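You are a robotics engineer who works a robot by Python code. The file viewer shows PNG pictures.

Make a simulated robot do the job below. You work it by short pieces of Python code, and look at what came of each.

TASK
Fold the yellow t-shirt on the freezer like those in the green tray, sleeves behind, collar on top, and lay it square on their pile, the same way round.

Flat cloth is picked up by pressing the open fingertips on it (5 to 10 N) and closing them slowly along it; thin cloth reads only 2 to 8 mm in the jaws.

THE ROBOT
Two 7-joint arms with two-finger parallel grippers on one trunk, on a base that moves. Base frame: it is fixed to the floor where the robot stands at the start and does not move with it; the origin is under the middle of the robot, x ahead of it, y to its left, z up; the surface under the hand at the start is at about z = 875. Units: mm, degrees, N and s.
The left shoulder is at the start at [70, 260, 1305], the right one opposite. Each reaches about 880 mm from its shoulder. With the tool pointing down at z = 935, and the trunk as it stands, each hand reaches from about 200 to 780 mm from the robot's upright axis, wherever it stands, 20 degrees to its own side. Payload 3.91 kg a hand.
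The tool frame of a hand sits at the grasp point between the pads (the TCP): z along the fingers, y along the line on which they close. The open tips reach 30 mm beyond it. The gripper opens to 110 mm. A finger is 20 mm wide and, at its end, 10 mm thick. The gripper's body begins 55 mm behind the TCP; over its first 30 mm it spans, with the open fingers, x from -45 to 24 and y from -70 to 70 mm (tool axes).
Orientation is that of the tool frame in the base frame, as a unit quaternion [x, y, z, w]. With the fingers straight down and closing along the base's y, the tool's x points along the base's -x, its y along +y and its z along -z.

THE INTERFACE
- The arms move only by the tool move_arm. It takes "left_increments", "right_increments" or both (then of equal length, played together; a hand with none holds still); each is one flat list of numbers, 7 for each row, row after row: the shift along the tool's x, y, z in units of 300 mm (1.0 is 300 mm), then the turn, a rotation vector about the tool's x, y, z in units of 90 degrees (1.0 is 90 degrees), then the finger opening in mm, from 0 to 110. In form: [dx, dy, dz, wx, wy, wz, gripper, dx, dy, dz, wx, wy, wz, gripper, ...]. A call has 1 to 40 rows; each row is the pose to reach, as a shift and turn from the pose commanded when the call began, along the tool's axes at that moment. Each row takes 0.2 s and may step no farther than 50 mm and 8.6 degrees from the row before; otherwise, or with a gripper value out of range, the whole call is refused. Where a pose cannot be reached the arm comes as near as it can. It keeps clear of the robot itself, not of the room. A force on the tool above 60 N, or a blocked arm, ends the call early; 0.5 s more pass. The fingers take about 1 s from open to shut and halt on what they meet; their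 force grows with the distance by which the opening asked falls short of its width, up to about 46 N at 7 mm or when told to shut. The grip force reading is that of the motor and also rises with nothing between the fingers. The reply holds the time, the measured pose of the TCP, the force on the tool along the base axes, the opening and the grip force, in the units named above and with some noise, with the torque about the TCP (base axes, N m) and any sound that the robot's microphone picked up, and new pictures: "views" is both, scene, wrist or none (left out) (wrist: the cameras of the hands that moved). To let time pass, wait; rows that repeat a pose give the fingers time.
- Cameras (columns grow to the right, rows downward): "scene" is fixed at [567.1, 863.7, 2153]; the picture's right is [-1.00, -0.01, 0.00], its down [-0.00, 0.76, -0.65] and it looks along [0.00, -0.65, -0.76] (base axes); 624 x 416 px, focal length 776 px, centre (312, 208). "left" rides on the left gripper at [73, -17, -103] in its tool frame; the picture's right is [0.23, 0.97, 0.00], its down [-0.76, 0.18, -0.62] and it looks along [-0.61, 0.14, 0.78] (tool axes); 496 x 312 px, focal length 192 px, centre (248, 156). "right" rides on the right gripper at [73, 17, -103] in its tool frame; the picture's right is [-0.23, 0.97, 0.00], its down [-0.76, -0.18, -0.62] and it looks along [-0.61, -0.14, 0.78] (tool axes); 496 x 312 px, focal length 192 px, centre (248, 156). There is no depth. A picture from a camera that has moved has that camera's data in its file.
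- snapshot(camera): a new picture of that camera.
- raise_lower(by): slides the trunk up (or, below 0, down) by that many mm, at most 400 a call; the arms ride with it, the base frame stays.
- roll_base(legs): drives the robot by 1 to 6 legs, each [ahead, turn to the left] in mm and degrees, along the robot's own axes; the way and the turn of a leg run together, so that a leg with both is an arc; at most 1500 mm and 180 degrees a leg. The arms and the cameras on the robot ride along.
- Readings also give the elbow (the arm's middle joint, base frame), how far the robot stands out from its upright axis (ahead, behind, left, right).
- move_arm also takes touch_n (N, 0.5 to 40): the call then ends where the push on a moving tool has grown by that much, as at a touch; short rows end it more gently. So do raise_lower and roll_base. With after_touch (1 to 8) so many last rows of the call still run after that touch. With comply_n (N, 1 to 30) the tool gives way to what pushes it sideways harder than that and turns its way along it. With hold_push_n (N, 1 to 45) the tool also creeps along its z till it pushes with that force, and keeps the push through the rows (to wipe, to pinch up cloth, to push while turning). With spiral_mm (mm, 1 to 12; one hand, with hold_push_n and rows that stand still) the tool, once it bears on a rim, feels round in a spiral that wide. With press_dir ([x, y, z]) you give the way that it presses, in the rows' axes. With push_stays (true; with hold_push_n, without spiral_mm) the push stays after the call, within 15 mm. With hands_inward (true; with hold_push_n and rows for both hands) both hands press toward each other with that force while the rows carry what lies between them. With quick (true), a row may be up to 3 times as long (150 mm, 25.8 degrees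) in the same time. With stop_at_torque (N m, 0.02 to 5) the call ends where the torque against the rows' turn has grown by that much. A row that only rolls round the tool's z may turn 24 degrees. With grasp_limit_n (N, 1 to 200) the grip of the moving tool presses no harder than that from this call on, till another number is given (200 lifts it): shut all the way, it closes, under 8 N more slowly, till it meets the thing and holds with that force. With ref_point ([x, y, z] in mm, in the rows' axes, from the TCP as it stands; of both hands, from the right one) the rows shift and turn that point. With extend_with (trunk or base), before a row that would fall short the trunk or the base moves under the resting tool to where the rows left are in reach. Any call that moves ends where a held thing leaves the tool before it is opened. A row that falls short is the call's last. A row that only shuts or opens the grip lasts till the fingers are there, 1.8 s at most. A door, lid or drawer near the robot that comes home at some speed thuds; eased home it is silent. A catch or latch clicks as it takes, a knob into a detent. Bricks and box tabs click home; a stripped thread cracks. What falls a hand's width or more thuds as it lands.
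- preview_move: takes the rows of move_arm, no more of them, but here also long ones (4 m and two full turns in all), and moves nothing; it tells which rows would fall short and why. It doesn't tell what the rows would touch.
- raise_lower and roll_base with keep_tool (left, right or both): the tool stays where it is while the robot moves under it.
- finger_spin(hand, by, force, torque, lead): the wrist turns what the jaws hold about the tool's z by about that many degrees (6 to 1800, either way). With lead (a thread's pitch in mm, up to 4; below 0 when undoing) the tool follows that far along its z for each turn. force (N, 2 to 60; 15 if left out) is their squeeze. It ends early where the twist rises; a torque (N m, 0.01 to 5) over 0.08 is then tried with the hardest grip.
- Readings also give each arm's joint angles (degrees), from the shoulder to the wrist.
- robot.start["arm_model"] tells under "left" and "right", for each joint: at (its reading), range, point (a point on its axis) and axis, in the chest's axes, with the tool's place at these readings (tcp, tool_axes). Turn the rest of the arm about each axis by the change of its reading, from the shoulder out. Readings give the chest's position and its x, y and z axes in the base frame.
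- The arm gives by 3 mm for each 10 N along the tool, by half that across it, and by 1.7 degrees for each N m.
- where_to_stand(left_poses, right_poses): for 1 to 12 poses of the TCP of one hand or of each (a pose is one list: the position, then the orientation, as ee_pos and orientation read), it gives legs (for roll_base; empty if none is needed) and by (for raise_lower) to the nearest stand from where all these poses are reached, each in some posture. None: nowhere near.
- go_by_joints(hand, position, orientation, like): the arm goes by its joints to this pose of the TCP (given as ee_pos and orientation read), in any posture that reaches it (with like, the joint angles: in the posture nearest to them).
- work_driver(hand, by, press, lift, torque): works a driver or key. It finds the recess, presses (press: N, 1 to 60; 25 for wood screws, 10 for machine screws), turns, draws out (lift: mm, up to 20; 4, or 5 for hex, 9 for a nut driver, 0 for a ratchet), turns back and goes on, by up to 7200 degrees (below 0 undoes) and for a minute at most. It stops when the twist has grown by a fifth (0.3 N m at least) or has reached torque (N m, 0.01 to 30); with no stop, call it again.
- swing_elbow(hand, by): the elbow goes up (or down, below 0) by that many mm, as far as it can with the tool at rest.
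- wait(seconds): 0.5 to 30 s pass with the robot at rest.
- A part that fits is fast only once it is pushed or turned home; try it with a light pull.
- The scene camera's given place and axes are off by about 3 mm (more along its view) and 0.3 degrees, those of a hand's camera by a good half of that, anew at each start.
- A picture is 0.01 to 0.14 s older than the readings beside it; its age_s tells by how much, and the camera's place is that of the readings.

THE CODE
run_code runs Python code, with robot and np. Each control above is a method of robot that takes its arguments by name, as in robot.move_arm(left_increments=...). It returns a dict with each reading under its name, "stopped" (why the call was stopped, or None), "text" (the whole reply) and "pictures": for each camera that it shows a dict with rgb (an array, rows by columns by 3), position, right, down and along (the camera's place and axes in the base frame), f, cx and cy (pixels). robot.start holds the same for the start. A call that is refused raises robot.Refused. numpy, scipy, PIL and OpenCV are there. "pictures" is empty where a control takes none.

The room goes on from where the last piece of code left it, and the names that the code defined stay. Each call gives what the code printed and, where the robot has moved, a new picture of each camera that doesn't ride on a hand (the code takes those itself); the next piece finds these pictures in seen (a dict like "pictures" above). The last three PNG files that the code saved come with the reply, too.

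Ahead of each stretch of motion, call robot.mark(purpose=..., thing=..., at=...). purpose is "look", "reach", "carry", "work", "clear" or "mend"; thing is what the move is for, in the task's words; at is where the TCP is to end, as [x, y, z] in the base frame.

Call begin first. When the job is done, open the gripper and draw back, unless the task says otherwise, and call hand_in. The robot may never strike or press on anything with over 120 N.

Request:
begin()

```text
The code runs in /workdir/runs/start0.
t: 0.0
left_ee_pos: [379.2, 79.4, 1165.1]
left_orientation: [0.0, 1.0, 0.0, 0.001]
left_wrist_force: [0.0, 0.0, 0.0]
left_wrist_torque: [0.0, 0.0, 0.0]
left_grip_width: 109.9
left_grasp_force: 0.1
left_joint angles: [127.0, 11.2, -108.1, 127.8, -59.4, 22.4, -153.1]
left_elbow: [377.0, 304.0, 1524.0]
right_ee_pos: [462.9, -432.0, 1209.3]
right_orientation: [0.0, 1.0, 0.0, 0.0]
right_wrist_force: [0.0, 0.0, 0.0]
right_wrist_torque: [0.0, 0.0, 0.0]
right_grip_width: 109.9
right_grasp_force: 0.0
right_joint angles: [-33.5, 132.4, 35.0, 108.5, -71.6, 30.1, 138.2]
right_elbow: [239.0, -528.0, 1514.0]
trunk travel left (down, up): [-815.0, 125.0]
robot x, y, heading: [3.3, 2.1, 0.1]
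stands out: [520.0, 280.0, 380.0, 610.0]
chest position: [0.2, -0.2, 1304.8]
chest axes: [[1.0, 0.0, -0.0002], [0.0, 1.0, 0.0002], [0.0002, -0.0002, 1.0]]
at 0 s; pictures: scene
```

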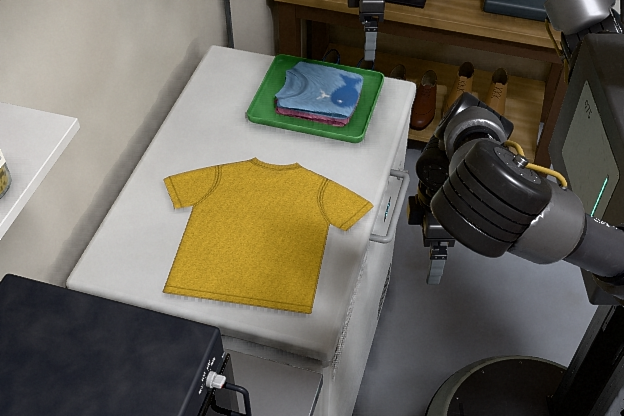

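```python
from PIL import Image
import cv2, json
print(robot.start.keys())
print(robot.start['arm_model'])
def save(p,name,scale=2,crop=None):
    im=Image.fromarray(np.asarray(p['rgb']).astype(np.uint8))
    if crop: im=im.crop(crop)
    im=im.resize((int(im.width*scale),int(im.height*scale)),Image.LANCZOS)
    im.save(name)
P={}
for c in ['scene','left','right']:
    r=robot.snapshot(camera=c)
    P[c]=r['pictures'][c]
    print({k:v for k,v in P[c].items() if k!='rgb'})
save(P['scene'],'s.png',2.5);save(P['left'],'l.png',2.5);save(P['right'],'r.png',2.5)
```

```text
dict_keys(['stopped', 'text', 't', 'left_ee_pos', 'left_orientation', 'left_wrist_force', 'left_wrist_torque', 'left_grip_width', 'left_grasp_force', 'left_joint angles', 'left_elbow', 'right_ee_pos', 'right_orientation', 'right_wrist_force', 'right_wrist_torque', 'right_grip_width', 'right_grasp_force', 'right_joint angles', 'right_elbow', 'trunk travel left (down, up)', 'robot x, y, heading', 'stands out', 'chest position', 'chest axes', 'pictures', 'arm_model'])
{'left': {'at': [127.04, 11.16, -108.11, 127.8, -59.42, 22.41, -153.07], 'range': [[-66.0, 170.0], [-23.0, 147.0], [-147.0, 147.0], [2.0, 144.0], [-84.0, 84.0], [-115.0, 115.0], [-172.0, 172.0]], 'point': [[69.8, 188.0, 0.1], [69.8, 260.4, 0.0], [158.7, 282.3, 67.1], [376.4, 304.7, 219.5], [351.9, 93.2, 122.1], [378.4, 79.8, 50.5], [378.5, 79.8, -4.5]], 'axis': [[0.0, -1.0, 0.0002], [-0.6025, 0.0001, 0.7981], [-0.783, -0.1937, -0.5911], [0.5247, 0.3048, -0.7949], [-0.8235, 0.4185, -0.3831], [0.4528, 0.8916, 0.0008], [-0.0021, 0.0002, 1.0]], 'slides': [False, False, False, False, False, False, False], 'tcp': [378.8, 79.8, -139.5], 'tool_axes': [[-1.0, -0.0002, -0.0021], [-0.0002, 1.0, -0.0002], [0.0021, -0.0002, -1.0]]}, 'right': {'at': [-33.53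, 132.41, 34.98, 108.54, -71.57, 30.07, 138.22], 'range': [[-66.0, 170.0], [-23.0, 147.0], [-147.0, 147.0], [2.0, 144.0], [-84.0, 84.0], [-115.0, 115.0], [-172.0, 172.0]], 'point': [[69.8, -187.6, 0.1], [69.8, -259.9, 0.1], [112.1, -343.8, 64.0], [239.1, -527.3, 209.8], [433.4, -405.7, 162.0], [462.4, -431.6, 94.9], [462.4, -431.6, 39.9]], 'axis': [[0.0, -1.0, 0.0002], [-0.8337, 0.0001, 0.5522], [0.3724, -0.7383, 0.5624], [-0.1438, 0.5527, 0.8208], [0.6446, -0.5771, 0.5015], [0.6669, 0.7452, 0.0003], [0.0006, -0.0002, -1.0]], 'slides': [False, False, False, False, False, False, False], 'tcp': [462.5, -431.6, -95.1], 'tool_axes': [[-1.0, 0.0008, -0.0006], [0.0008, 1.0, -0.0002], [0.0006, -0.0002, -1.0]]}}
{'position': array([ 567.1,  863.7, 2153. ]), 'right': array([-1.    , -0.0054,  0.    ]), 'down': array([-0.0041,  0.7573, -0.6531]), 'along': array([ 0.0035, -0.653 , -0.7573]), 'f': 776.3, 'cx': 312.0, 'cy': 208.0, 'age_s': 0.078}
{'position': array([ 306.8,   62.6, 1269.6]), 'right': array([-2.274e-01,  9.738e-01,  9.000e-04]), 'down': array([0.761 , 0.1772, 0.6241]), 'along': array([ 0.6076,  0.1427, -0.7813]), 'f': 192.0, 'cx': 248.0, 'cy': 156.0, 'age_s': 0.073}
{'position': array([ 390.5, -414.7, 1312.3]), 'right': array([2.279e-01, 9.737e-01, 8.000e-04]), 'down': array([ 0.7621, -0.1789,  0.6223]), 'along': array([ 0.606 , -0.1412, -0.7828]), 'f': 192.0, 'cx': 248.0, 'cy': 156.0, 'age_s': 0.092}
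at 0 s; pictures: s.png, l.png, r.png
```

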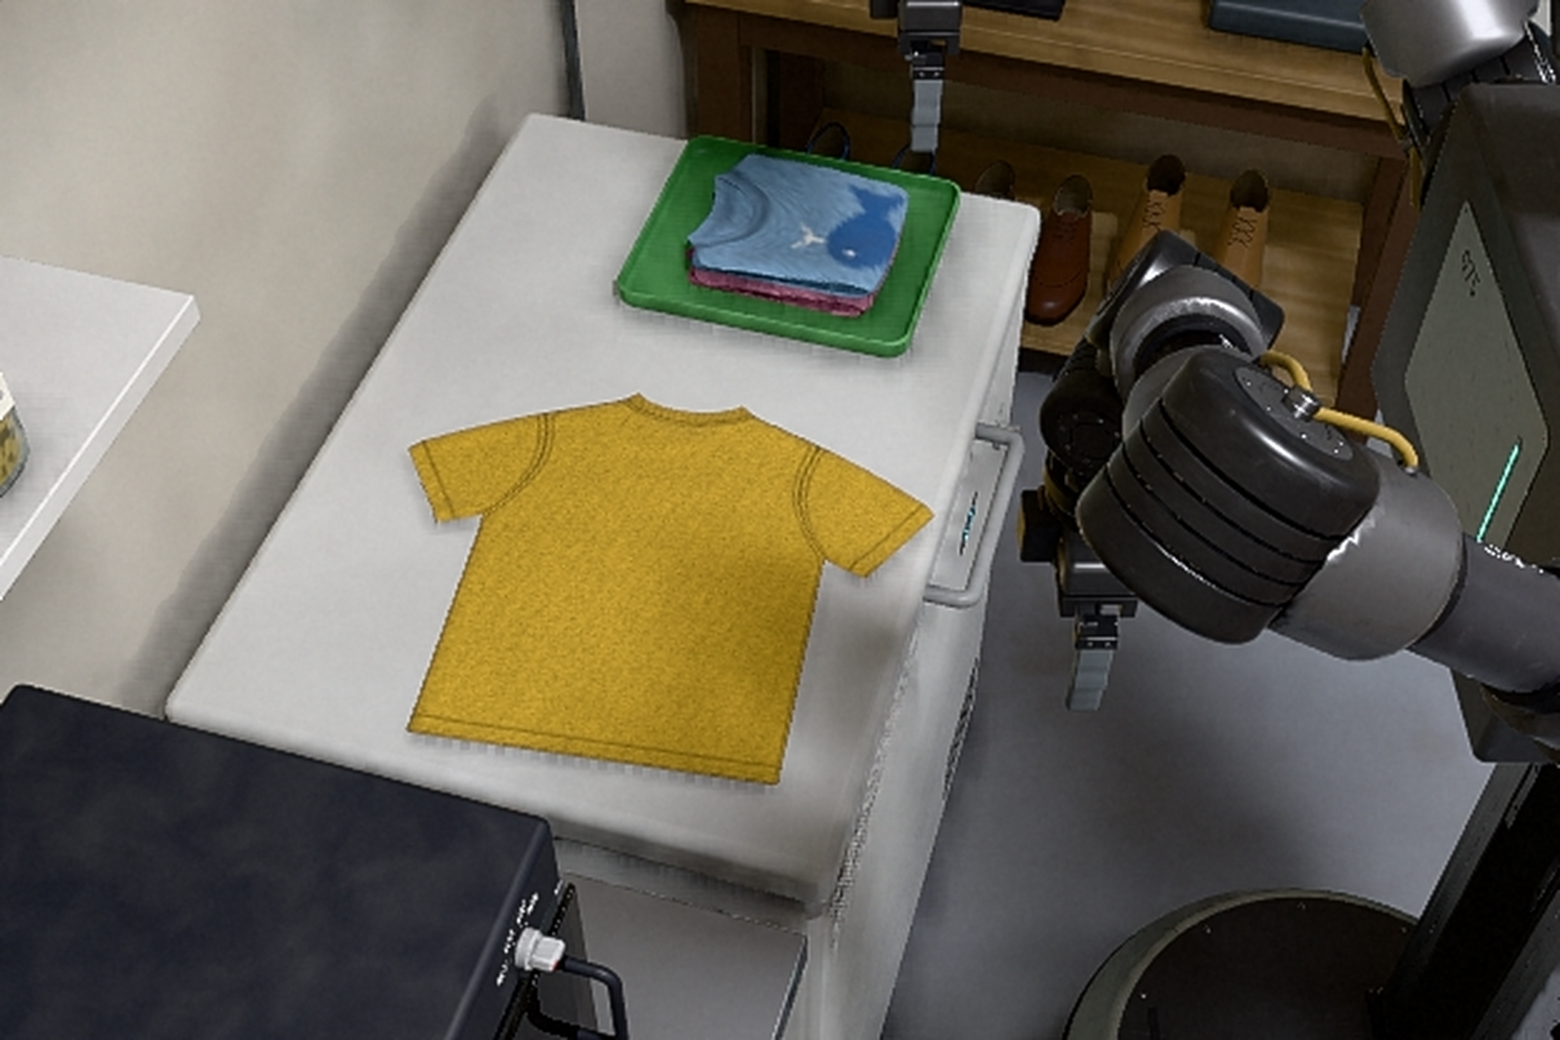

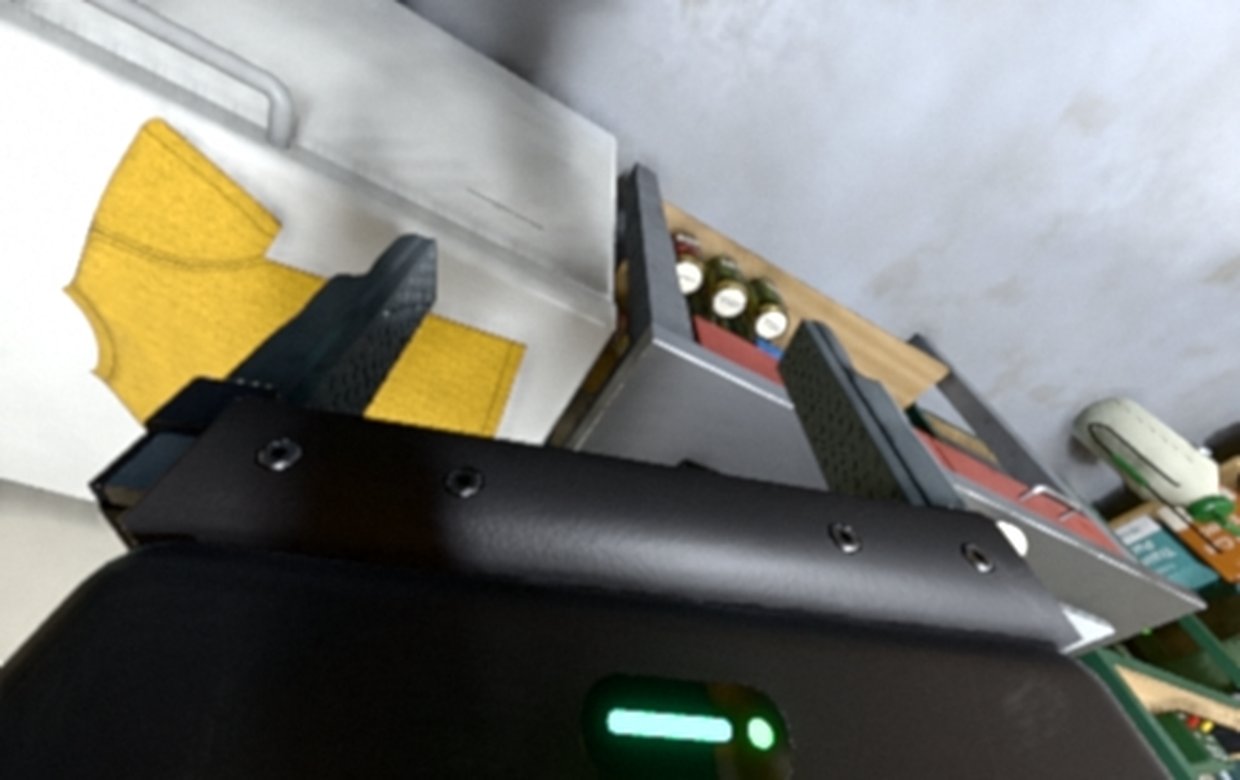

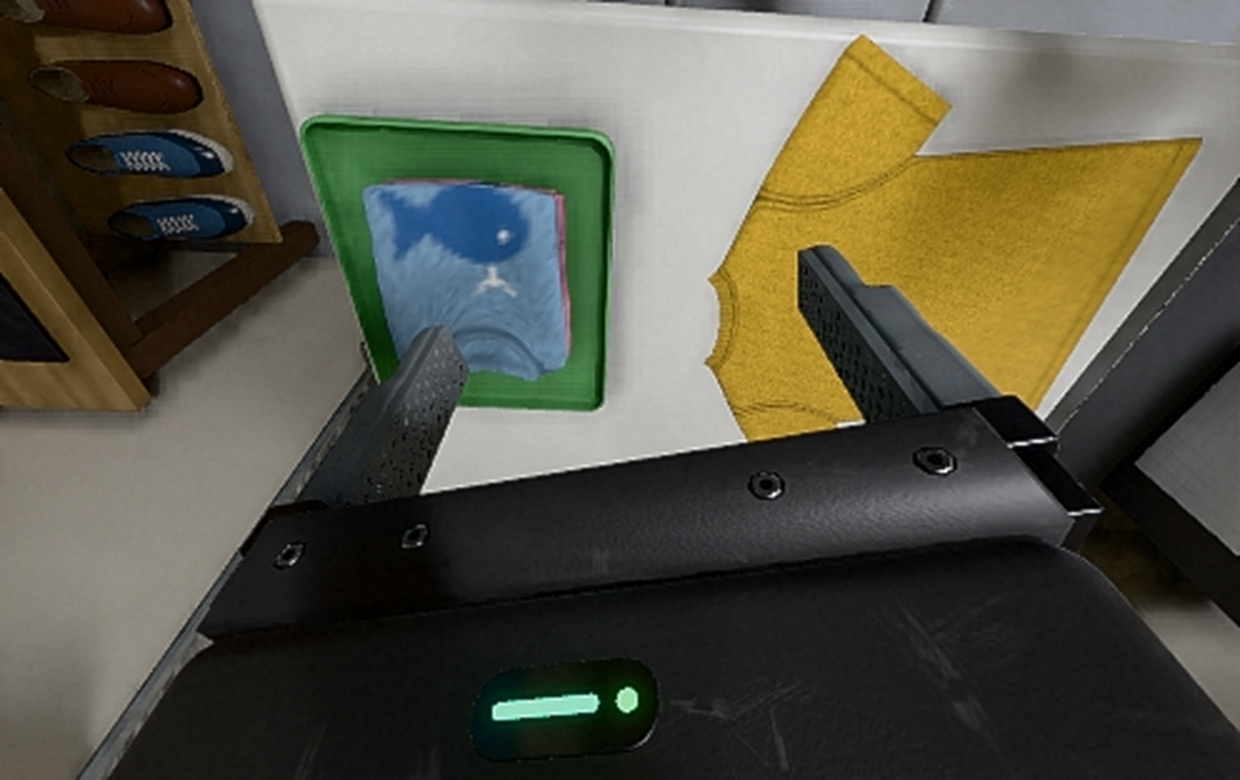

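```python
def ray(p,u,v):
    d=np.array(p['along'])+np.array(p['right'])*(u-p['cx'])/p['f']+np.array(p['down'])*(v-p['cy'])/p['f']
    return np.array(p['position'],float),d/np.linalg.norm(d)
def onz(p,u,v,z):
    o,d=ray(p,u,v); return o+d*(z-o[2])/d[2]
def proj(p,X):
    X=np.asarray(X,float)-np.array(p['position'])
    zz=X@np.array(p['along'])
    return np.stack([p['cx']+p['f']*(X@np.array(p['right']))/zz,p['cy']+p['f']*(X@np.array(p['down']))/zz],-1)
def tri(obs):
    A=np.zeros((3,3));b=np.zeros(3)
    for p,u,v in obs:
        o,d=ray(p,u,v);M=np.eye(3)-np.outer(d,d);A+=M;b+=M@o
    X=np.linalg.solve(A,b)
    return X.round(1),[np.round(proj(p,X)-[u,v],1) for p,u,v in obs]
def ortho(p,z,xr=(300,1050),yr=(-800,250),s=1.3,name=None,grid=50,pts=None):
    # image: up=+x, left=+y
    H=int((xr[1]-xr[0])*s);W=int((yr[1]-yr[0])*s)
    xs=xr[1]-(np.arange(H)+.5)/s; ys=yr[1]-(np.arange(W)+.5)/s
    X,Y=np.meshgrid(xs,ys,indexing='ij')
    uv=proj(p,np.stack([X,Y,np.full_like(X,z)],-1)).astype(np.float32)
    im=cv2.remap(np.asarray(p['rgb']).astype(np.uint8),uv[...,0]-.5,uv[...,1]-.5,cv2.INTER_CUBIC)
    im=np.ascontiguousarray(im)
    if grid:
        ov=im.copy()
        for x in range(int(np.ceil(xr[0]/grid)*grid),xr[1],grid):
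            r=int((xr[1]-x)*s);cv2.line(ov,(0,r),(W,r),(255,0,0),1)
        for y in range(int(np.ceil(yr[0]/grid)*grid),yr[1],grid):
            c=int((yr[1]-y)*s);cv2.line(ov,(c,0),(c,H),(255,0,0),1)
        im=cv2.addWeighted(ov,.25,im,.75,0)
        for x in range(int(np.ceil(xr[0]/grid)*grid),xr[1],grid):
            cv2.putText(im,str(x),(2,int((xr[1]-x)*s)-2),0,.45,(255,0,0),1)
        for y in range(int(np.ceil(yr[0]/grid)*grid),yr[1],grid):
            cv2.putText(im,str(y),(int((yr[1]-y)*s)+2,12),0,.45,(255,0,0),1)
    if pts is not None:
        for q in pts:
            cv2.circle(im,(int((yr[1]-q[1])*s),int((xr[1]-q[0])*s)),3,(255,0,255),-1)
    if name: Image.fromarray(im).save(name)
    return im
S,L,R=P['scene'],P['left'],P['right']
k=2.5
print('sleeve near tip',tri([(S,934/k,515/k),(L,157/k,117/k),(R,864/k,34/k)]))
print('sleeve near low',tri([(S,865/k,577/k),(L,281/k,226/k),(R,952/k,105/k)]))
print('armpit near',tri([(S,824/k,562/k),(L,266/k,258/k),(R,917/k,155/k)]))
print('hem near',tri([(S,779/k,784/k),(L,525/k,346/k),(R,1202/k,138/k)]))
print('collar near',tri([(S,744/k,406/k),(L,65/k,290/k),(R,708/k,279/k)]))
print('collar far',tri([(S,638/k,393/k),(L,93/k,372/k),(R,705/k,362/k)]))
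print('fish eye',tri([(S,851/k,252/k),(R,503/k,236/k)]))
print('star',tri([(S,808/k,238/k),(R,493/k,283/k)]))
ortho(S,875,name='o1.png');ortho(R,875,name='o2.png')
save(S,'s2.png',8,(235,45,395,155))
```

```text
sleeve near tip (array([ 442.1, -244.5,  878.2]), [array([-1.4, -0.8]), array([1., 0.]), array([ 0.4, -2.1])])
sleeve near low (array([ 504.6, -173.8,  879.3]), [array([-1.8, -0.9]), array([ 0.4, -0.6]), array([ 0.8, -1.8])])
armpit near (array([ 538.5, -193.4,  876. ]), [array([-1.5, -1.1]), array([ 0.6, -0.7]), array([ 0.6, -1.2])])
hem near (array([577. ,  31.9, 877. ]), [array([-2.4, -1. ]), array([ 0.3, -0.9]), array([ 1.6, -1.7])])
collar near (array([ 610.1, -375.8,  877.5]), [array([-1.5, -0.7]), array([-0.6, -1.1]), array([ 0.7, -0.8])])
collar far (array([ 707.2, -390.8,  878.6]), [array([-1.2, -0.6]), array([-0.6, -0.6]), array([ 0.6, -0.7])])
fish eye (array([ 509.8, -541.7,  918.2]), [array([-1.2, -0.8]), array([ 0.2, -1.8])])
star (array([ 550.2, -568.3,  912.8]), [array([-1. , -0.8]), array([ 0.3, -1.5])])
at 0 s; pictures: o1.png, o2.png, s2.png
```

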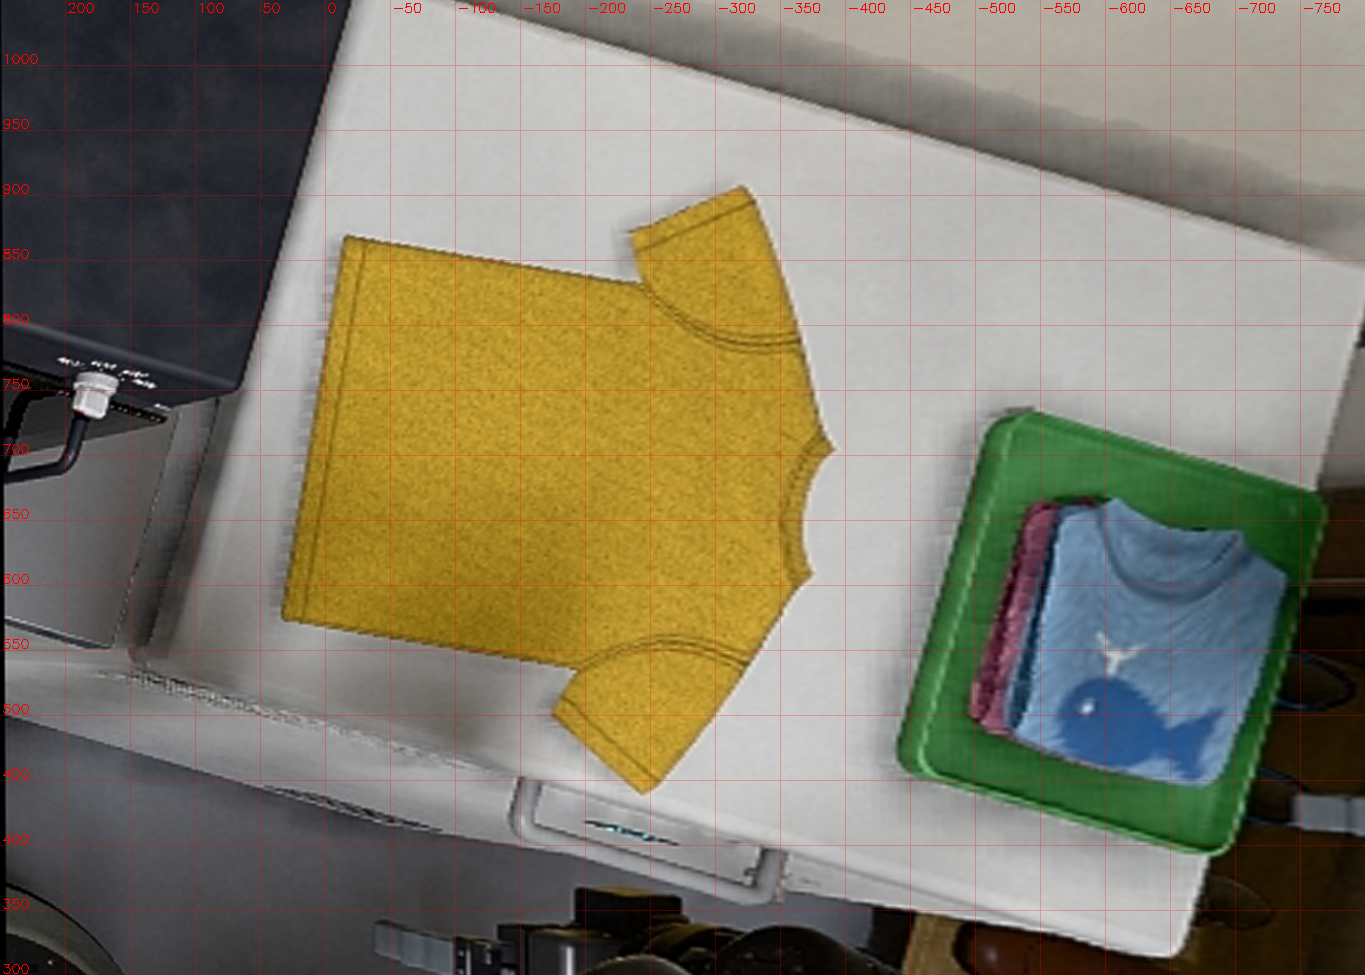

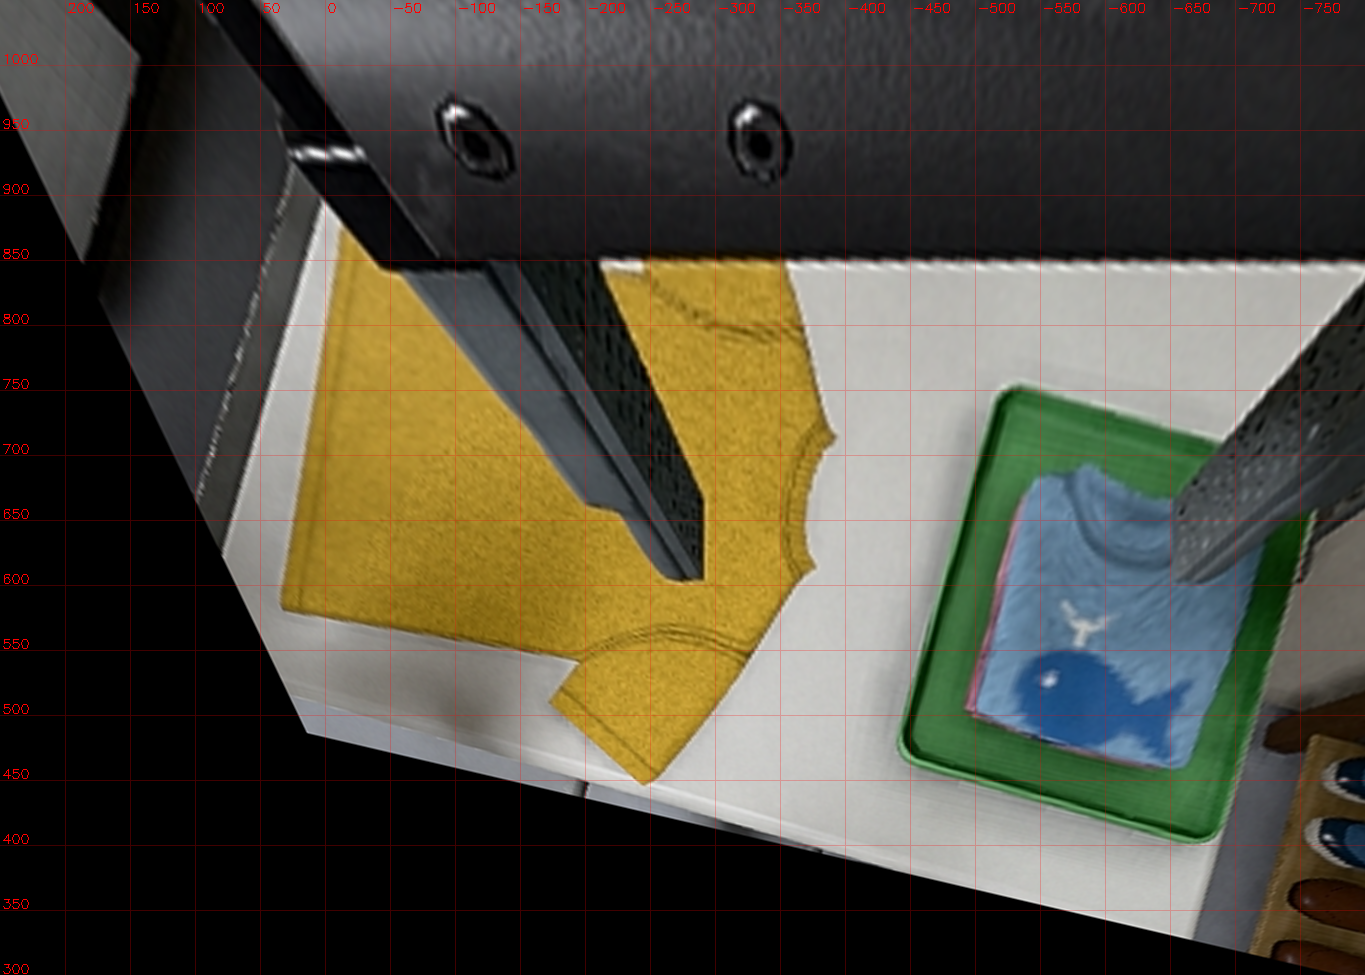

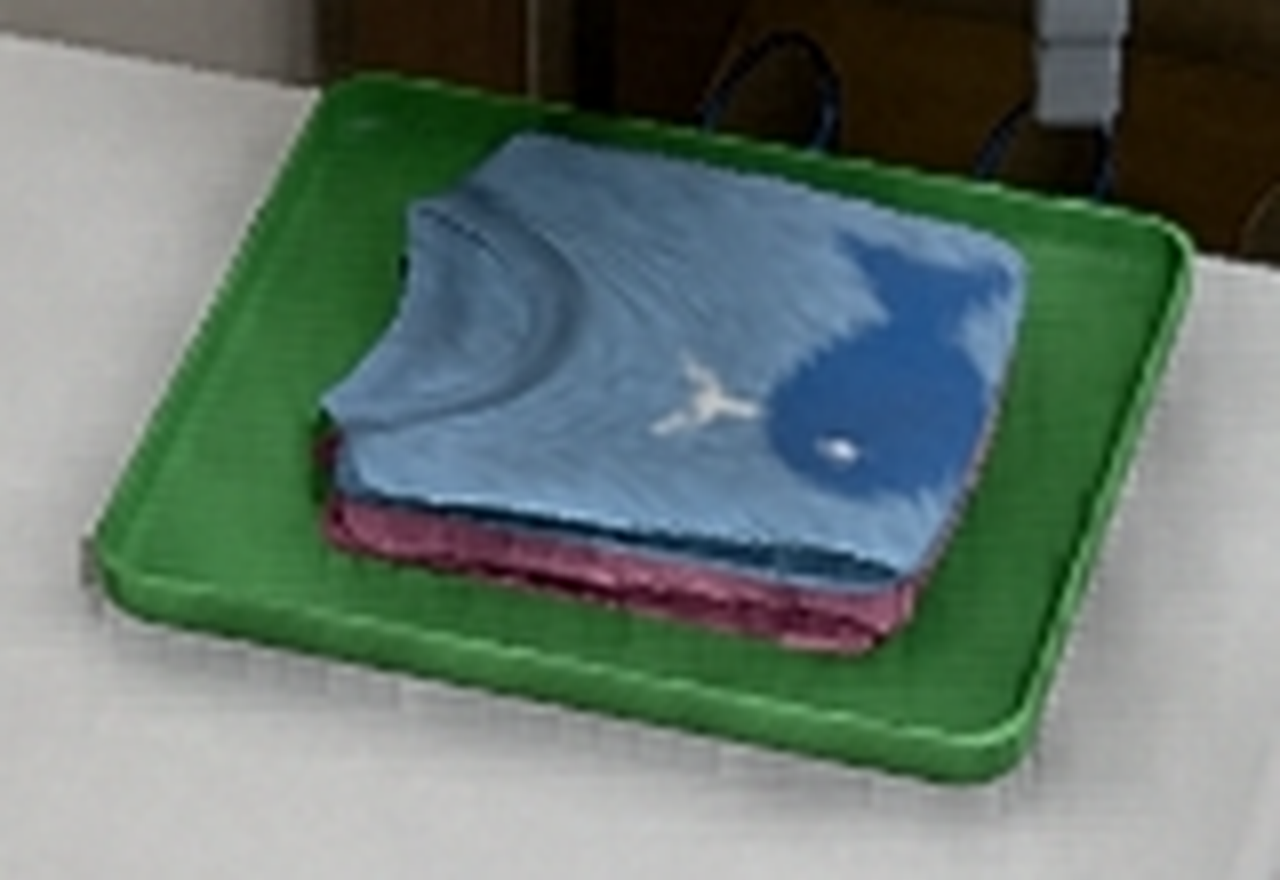

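```python
def avg(cam,n=6):
    ps=[robot.snapshot(camera=cam)['pictures'][cam] for i in range(n)]
    p=dict(ps[-1]);p['rgb']=np.mean([np.asarray(q['rgb'],float) for q in ps],0).round().astype(np.uint8)
    return p
S=avg('scene');R=avg('right');L=avg('left',3)
S0,R0,L0=S,R,L
a=ortho(S,915,(400,760),(-760,-420),2.4,grid=20)
b=ortho(R,915,(400,760),(-760,-420),2.4,grid=20)
Image.fromarray(np.hstack([a,b])).save('o1.png')
save(S,'s2.png',5,(150,135,390,330))
g=dict(R);g['rgb']=(255*(R['rgb']/255.)**0.5).astype(np.uint8)
save(g,'r.png',3)
```

```text
at 0 s; pictures: o1.png, s2.png, r.png
```

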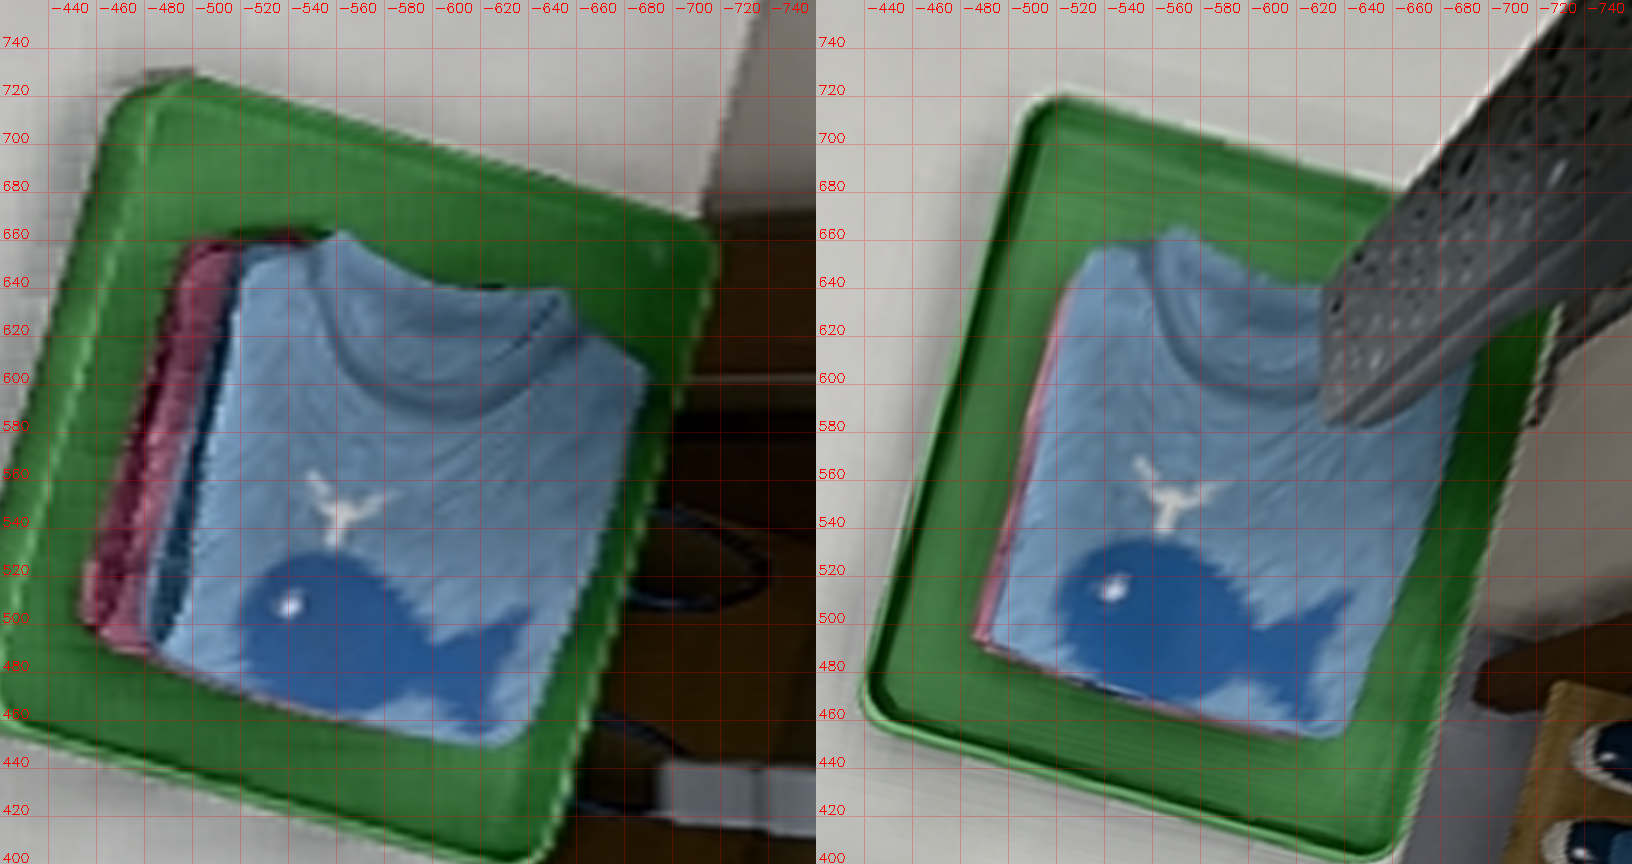

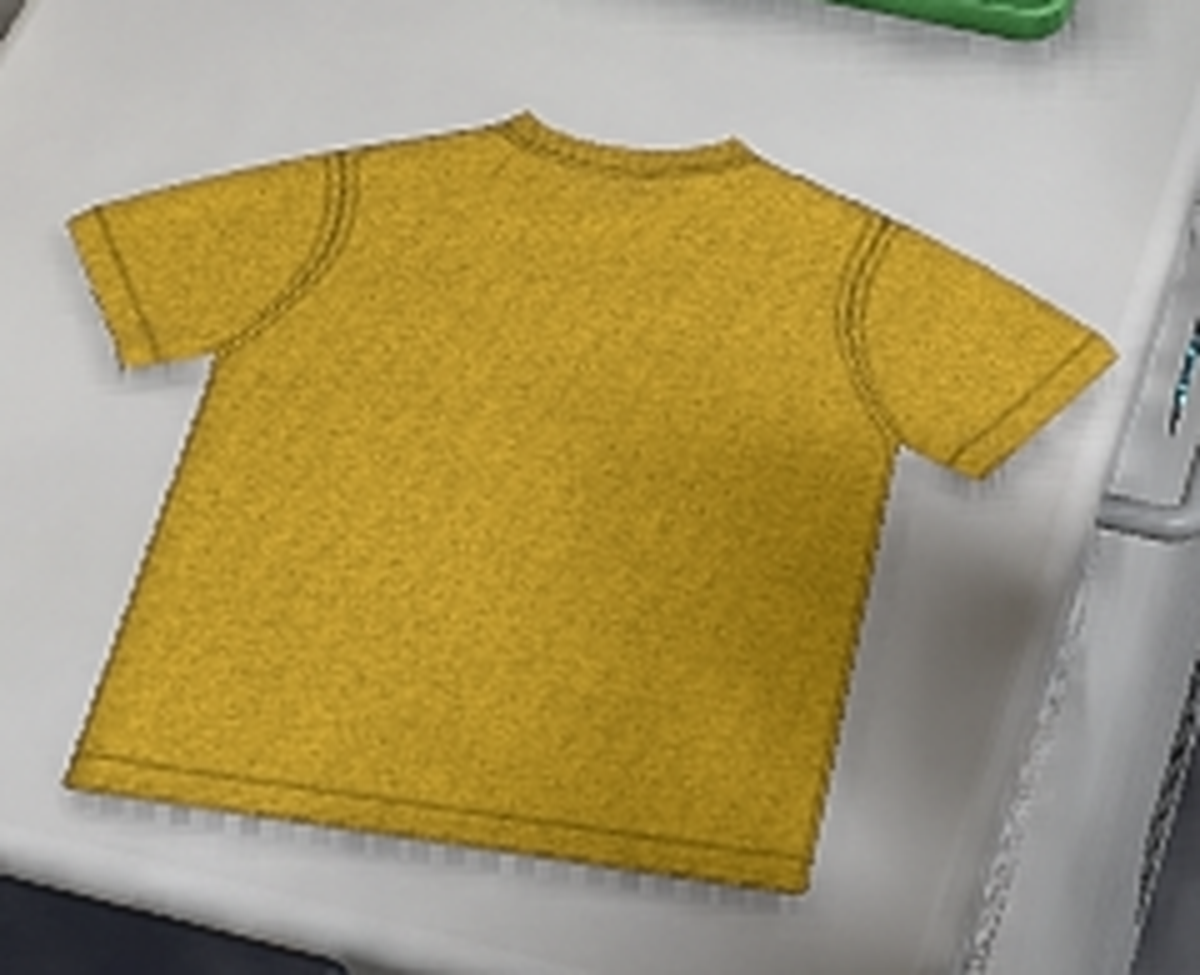

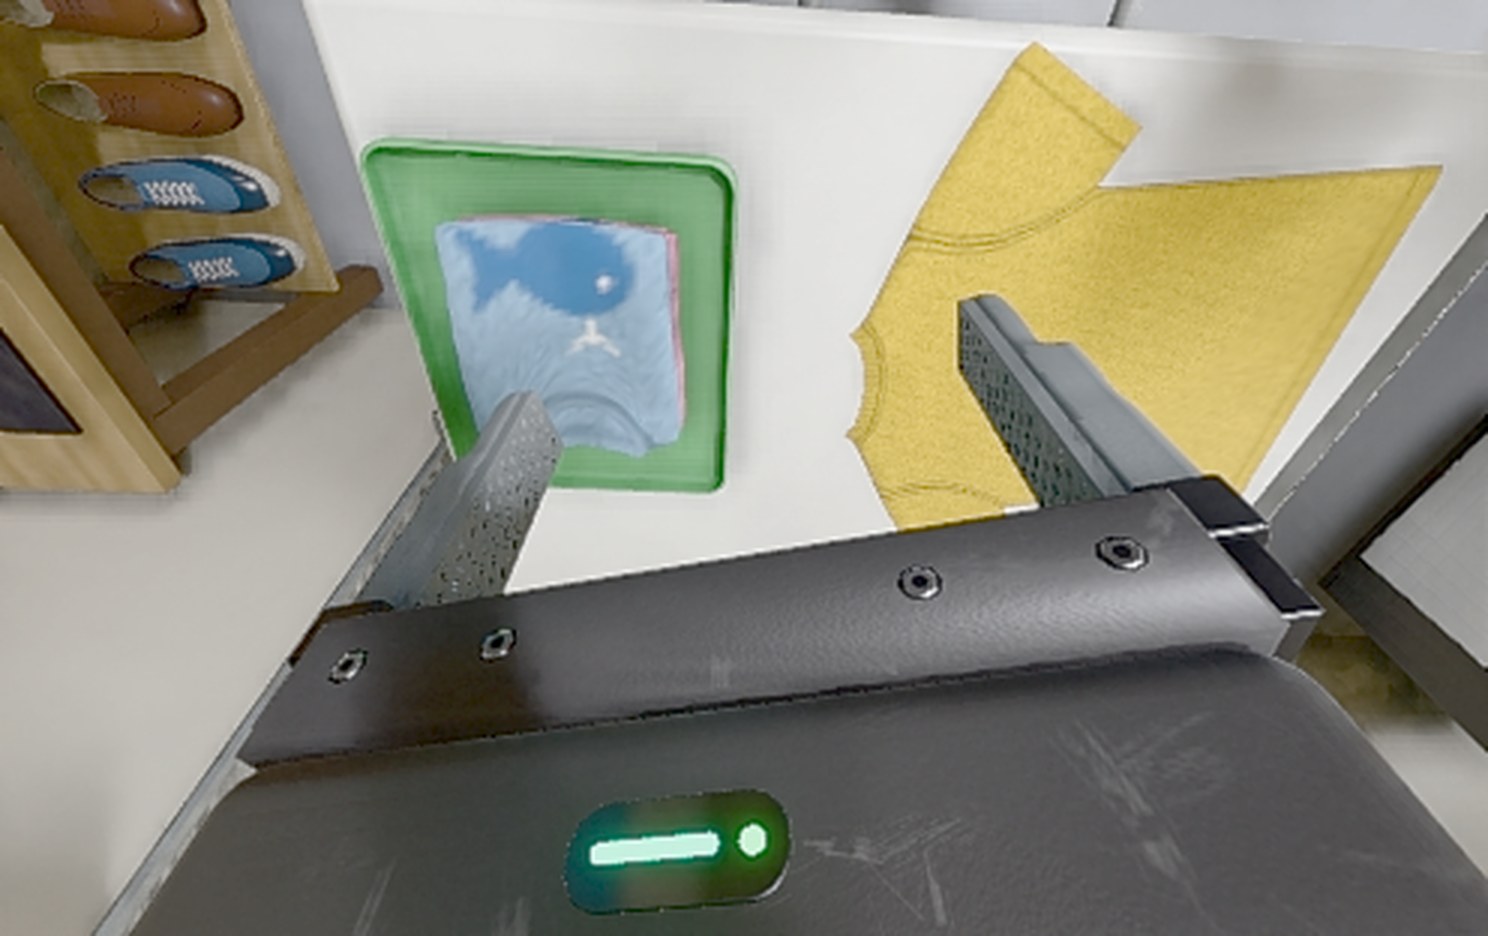

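```python
def gam(p,gm=.5):
    g=dict(p);g['rgb']=(255*(p['rgb']/255.)**gm).astype(np.uint8);return g
save(gam(S),'s2.png',4,(130,150,450,416))
save(gam(R),'r.png',7,(376,30,496,250))
save(gam(L,.7),'l.png',3)
```

```text
at 0 s; pictures: s2.png, r.png, l.png
```

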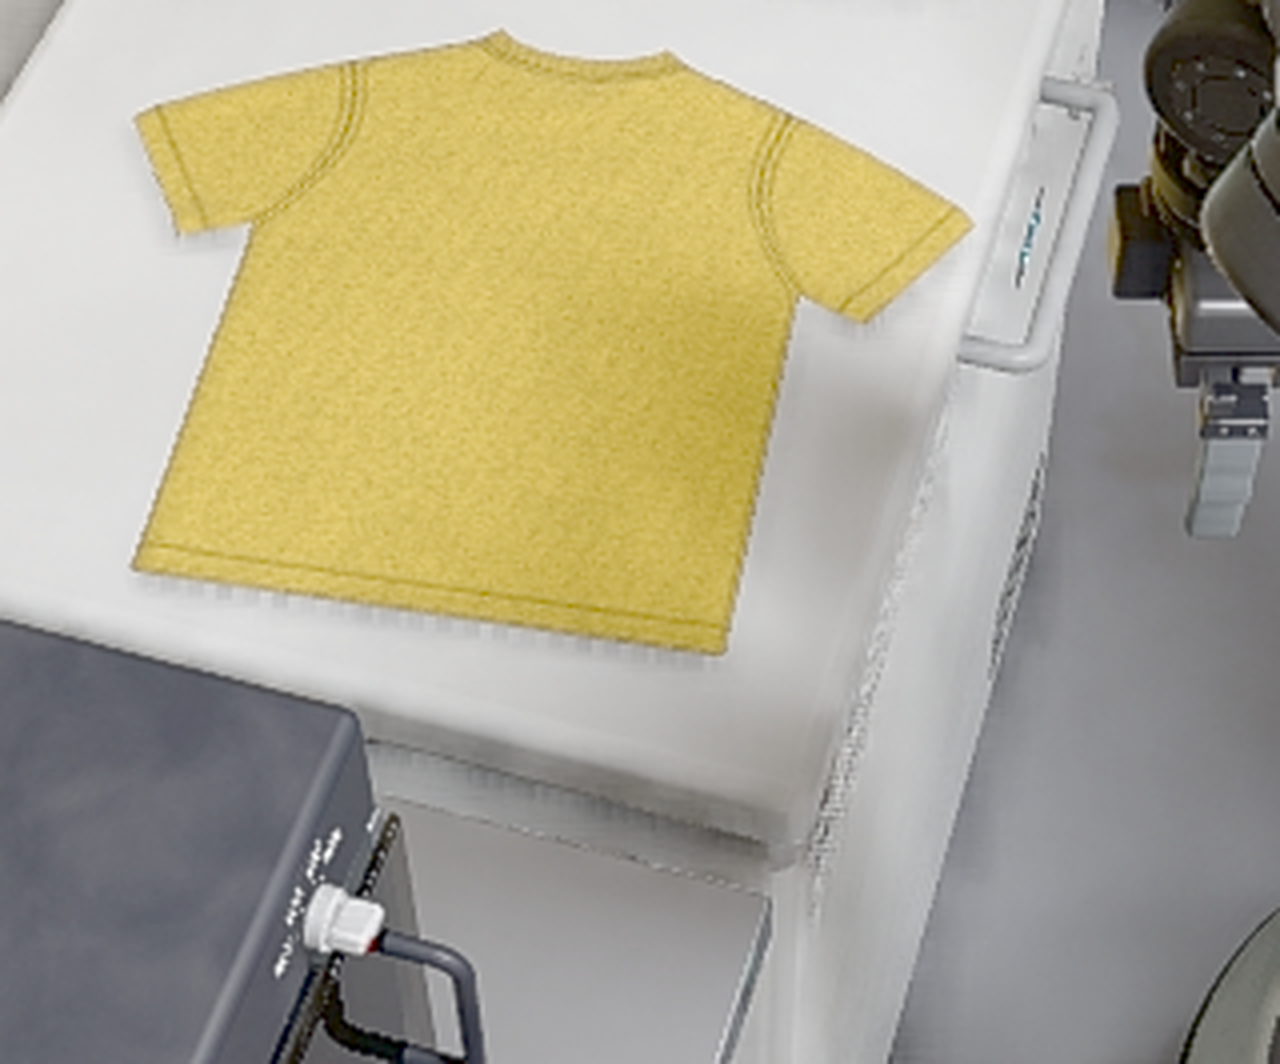

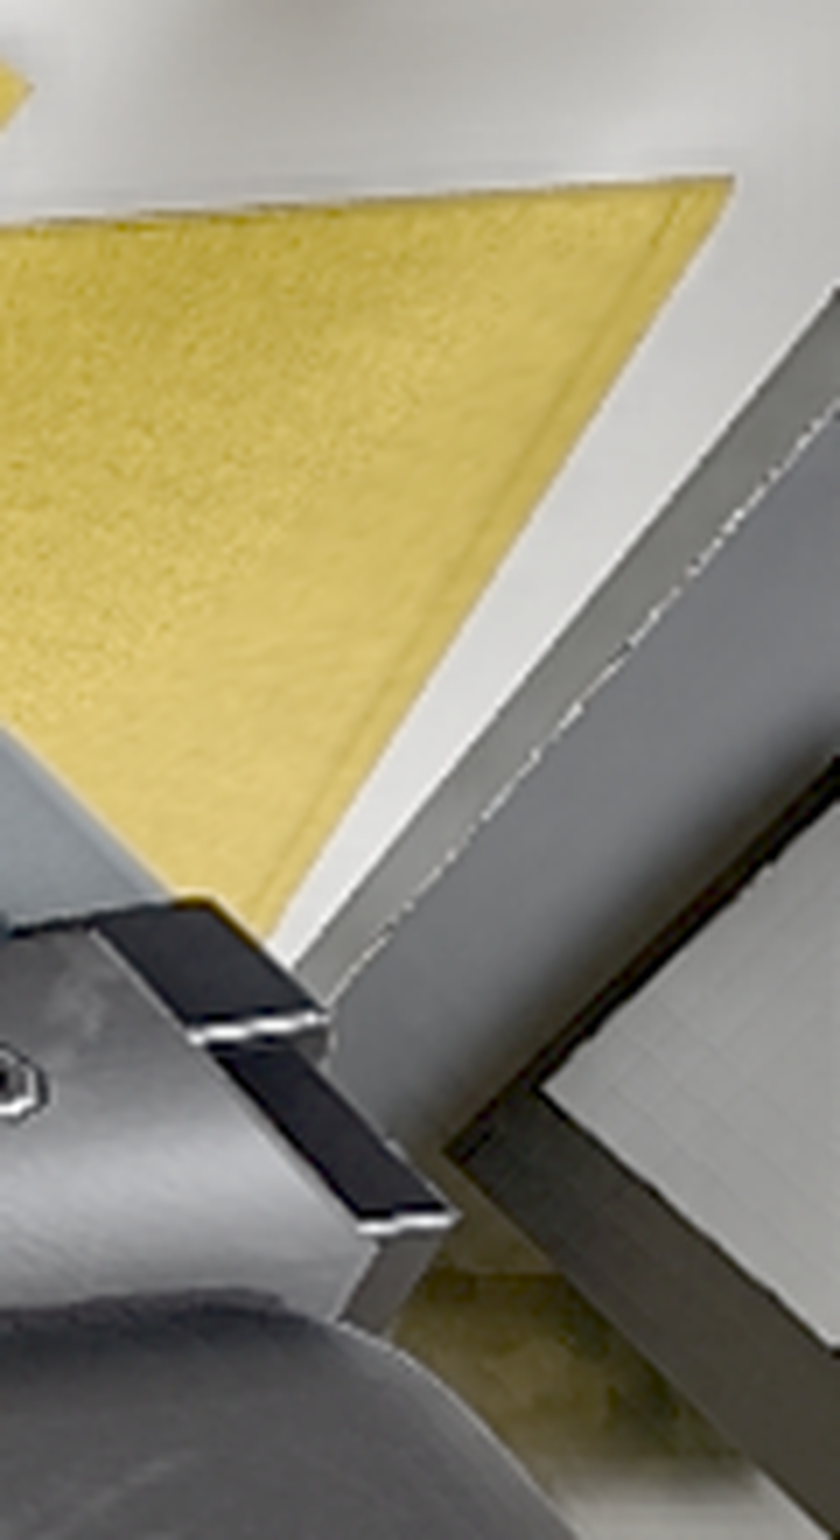

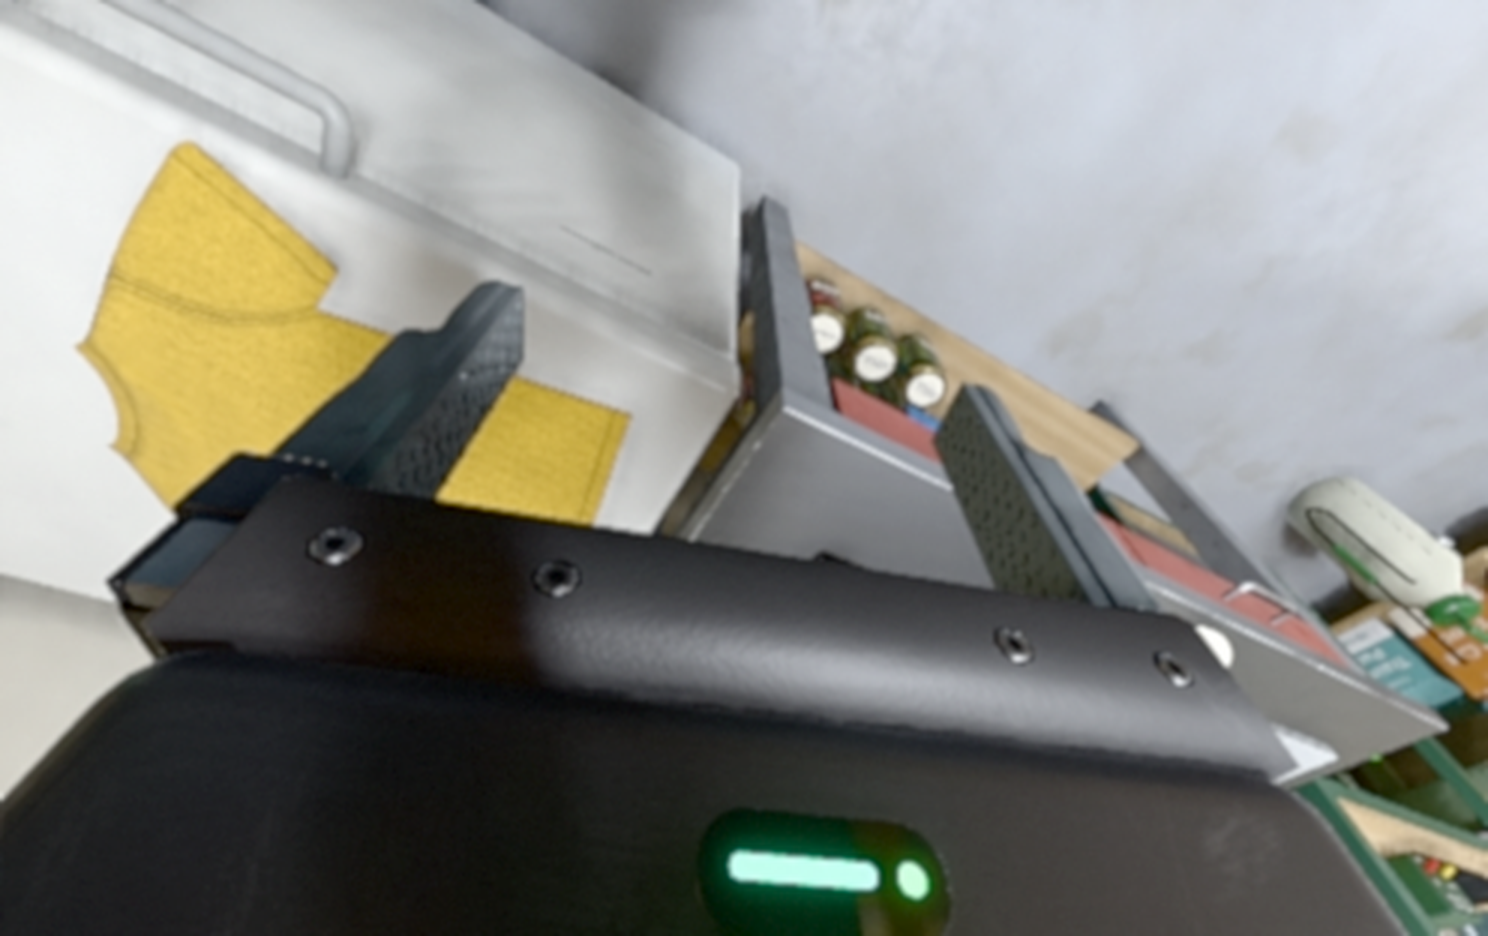

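```python
T,e=tri([(S,130+768/4,150+897/4),(L,783/3,405/3)]);print('table corner',T,e)
o1=onz(R,376+445/7,30+1152/7,T[2]);o2=onz(R,376+838/7,30+762/7,T[2]);print('oven side bottom',o1,o2)
dirn=(o2-o1)[:2];n=np.array([-dirn[1],dirn[0],0]);n/=np.linalg.norm(n)
for (u,v) in [(130+355/4,150+715/4),(8,275)]:
    o,d=ray(S,u,v);t=((o1-o)@n)/(d@n);print('oven top',o+t*d)
print('freezer corner',tri([(S,130+800/4,150+850/4),(L,735/3,385/3)]))
print('handle corner',tri([(S,130+1030/4,150+360/4),(L,333/3,105/3)]))
print('freezer bottom corner',onz(L,738/3,165/3,0), onz(L,478/3,0,0))
print('table leg',onz(L,768/3,198/3,0))
# shirt corners from scene
for nm,(u,v) in dict(hemF=(66,784),hemN=(806,893),pitF=(216,358),pitN=(900,443),slFlo=(125,370),slFhi=(66,221),slNlo=(982,481),slNhi=(1119,354),colF=(528,110),colN=(736,137)).items():
    print(nm,onz(S,150+u/5,135+v/5,877).round(1))
```

```text
table corner [552.8 154.6 858. ] [array([-0.2, -0.2]), array([ 0.2, -0.2])]
oven side bottom [1072.65013461  134.61132284  858.        ] [841.90094971 198.94361411 858.        ]
oven top [ 711.6856254   235.24731839 1143.24800385]
oven top [1055.39033251  139.42331217 1146.51888811]
freezer corner (array([542.8, 117. , 846.4]), [array([-3.1, -3.1]), array([ 2.6, -2.2])])
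handle corner (array([ 410.9, -176. ,  844.8]), [array([-0.3, -0.5]), array([ 0.7, -0.3])])
freezer bottom corner [546.67931592 107.61409586   0.        ] [ 399.69743584 -381.66379836    0.        ]
table leg [592.22251738 181.08452152   0.        ]
hemF [867.3 -15.3 877. ]
hemN [573.1  34.3 877. ]
pitF [ 831.3 -239.2  877. ]
pitN [ 534.4 -192.8  877. ]
slFlo [ 870.  -232.1  877. ]
slFhi [ 907.1 -320.   877. ]
slNlo [ 499.9 -172.1  877. ]
slNhi [ 438.6 -243.6  877. ]
colF [ 703.6 -390.8  877. ]
colN [ 607.6 -374.   877. ]
at 0 s; pictures: none, as the robot has not moved
```

```python
from scipy.spatial.transform import Rotation as Ro, Slerp
from scipy.optimize import least_squares
AM=robot.start['arm_model']
def fk(h,q):
    m=AM[h];Rm=np.eye(3);t=np.zeros(3);pts=[]
    for i in range(7):
        p=np.array(m['point'][i]);a=np.array(m['axis'][i]);a=a/np.linalg.norm(a)
        pts.append(Rm@p+t)
        Ri=Ro.from_rotvec(a*np.radians(q[i]-m['at'][i])).as_matrix()
        t=Rm@(p-Ri@p)+t;Rm=Rm@Ri
    return Rm@np.array(m['tcp'])+t,Rm@np.array(m['tool_axes']).T,np.array(pts)
for h in ['left','right']:
    print(h,fk(h,robot.start[h+'_joint angles'])[0])
    for e in [2,5,10,20,30,40]:
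        q=list(AM[h]['at']);q[3]=e;pts=fk(h,q)[2];print(e,np.linalg.norm(pts[5]-pts[1]).round(1),end='; ')
    print()
# shirt frame
hemC=np.array([721.,8.5]);colC=np.array([657.,-382.8])
es=(colC-hemC)/np.linalg.norm(colC-hemC);ew=np.array([-es[1],es[0]])
print(es,ew,np.degrees(np.arctan2(ew[1],ew[0])))
def sw(p): d=np.array(p[:2])-hemC;return np.array([d@es,d@ew]).round(1)
def xy(s,w): return hemC+s*es+w*ew
for nm,p in dict(hemF=(867.3,-15.3),hemN=(573.1,34.3),pitF=(831.3,-239.2),pitN=(534.4,-192.8),slFlo=(870,-232.1),slFhi=(907.1,-320),slNlo=(499.9,-172.1),slNhi=(438.6,-243.6),colF=(703.6,-390.8),colN=(607.6,-374)).items(): print(nm,sw(p))
for z in [150,200,250,300,350]:
    print(z,[np.linalg.norm(onz(S,u,v,z)[:2]).round() for u,v in [(428,413),(450,378),(480,361),(520,356),(560,363)]])
```

```text
left [ 378.77884318   79.76873979 -139.60462894]
2 654.3; 5 655.4; 10 656.3; 20 654.5; 30 647.9; 40 636.5; 
right [ 462.60521949 -431.65993237  -94.74469372]
2 640.2; 5 641.4; 10 642.3; 20 640.7; 30 634.5; 40 623.7; 
[-0.16141265 -0.986887  ] [ 0.986887   -0.16141265] -9.288900733123551
hemF [-1.000e-01  1.482e+02]
hemN [  -1.6 -150.1]
pitF [226.6 148.8]
pitN [ 228.8 -151.7]
slFlo [213.4 185.9]
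slFhi [294.2 236.7]
slNlo [ 213.9 -189. ]
slNhi [ 294.4 -238. ]
colF [396.9  47.3]
colN [395.8 -50.2]
150 [np.float64(275.0), np.float64(284.0), np.float64(290.0), np.float64(297.0), np.float64(310.0)]
200 [np.float64(273.0), np.float64(270.0), np.float64(267.0), np.float64(267.0), np.float64(276.0)]
250 [np.float64(274.0), np.float64(259.0), np.float64(246.0), np.float64(237.0), np.float64(243.0)]
300 [np.float64(277.0), np.float64(250.0), np.float64(227.0), np.float64(208.0), np.float64(210.0)]
350 [np.float64(282.0), np.float64(244.0), np.float64(210.0), np.float64(181.0), np.float64(176.0)]
at 0 s; pictures: none, as the robot has not moved
```

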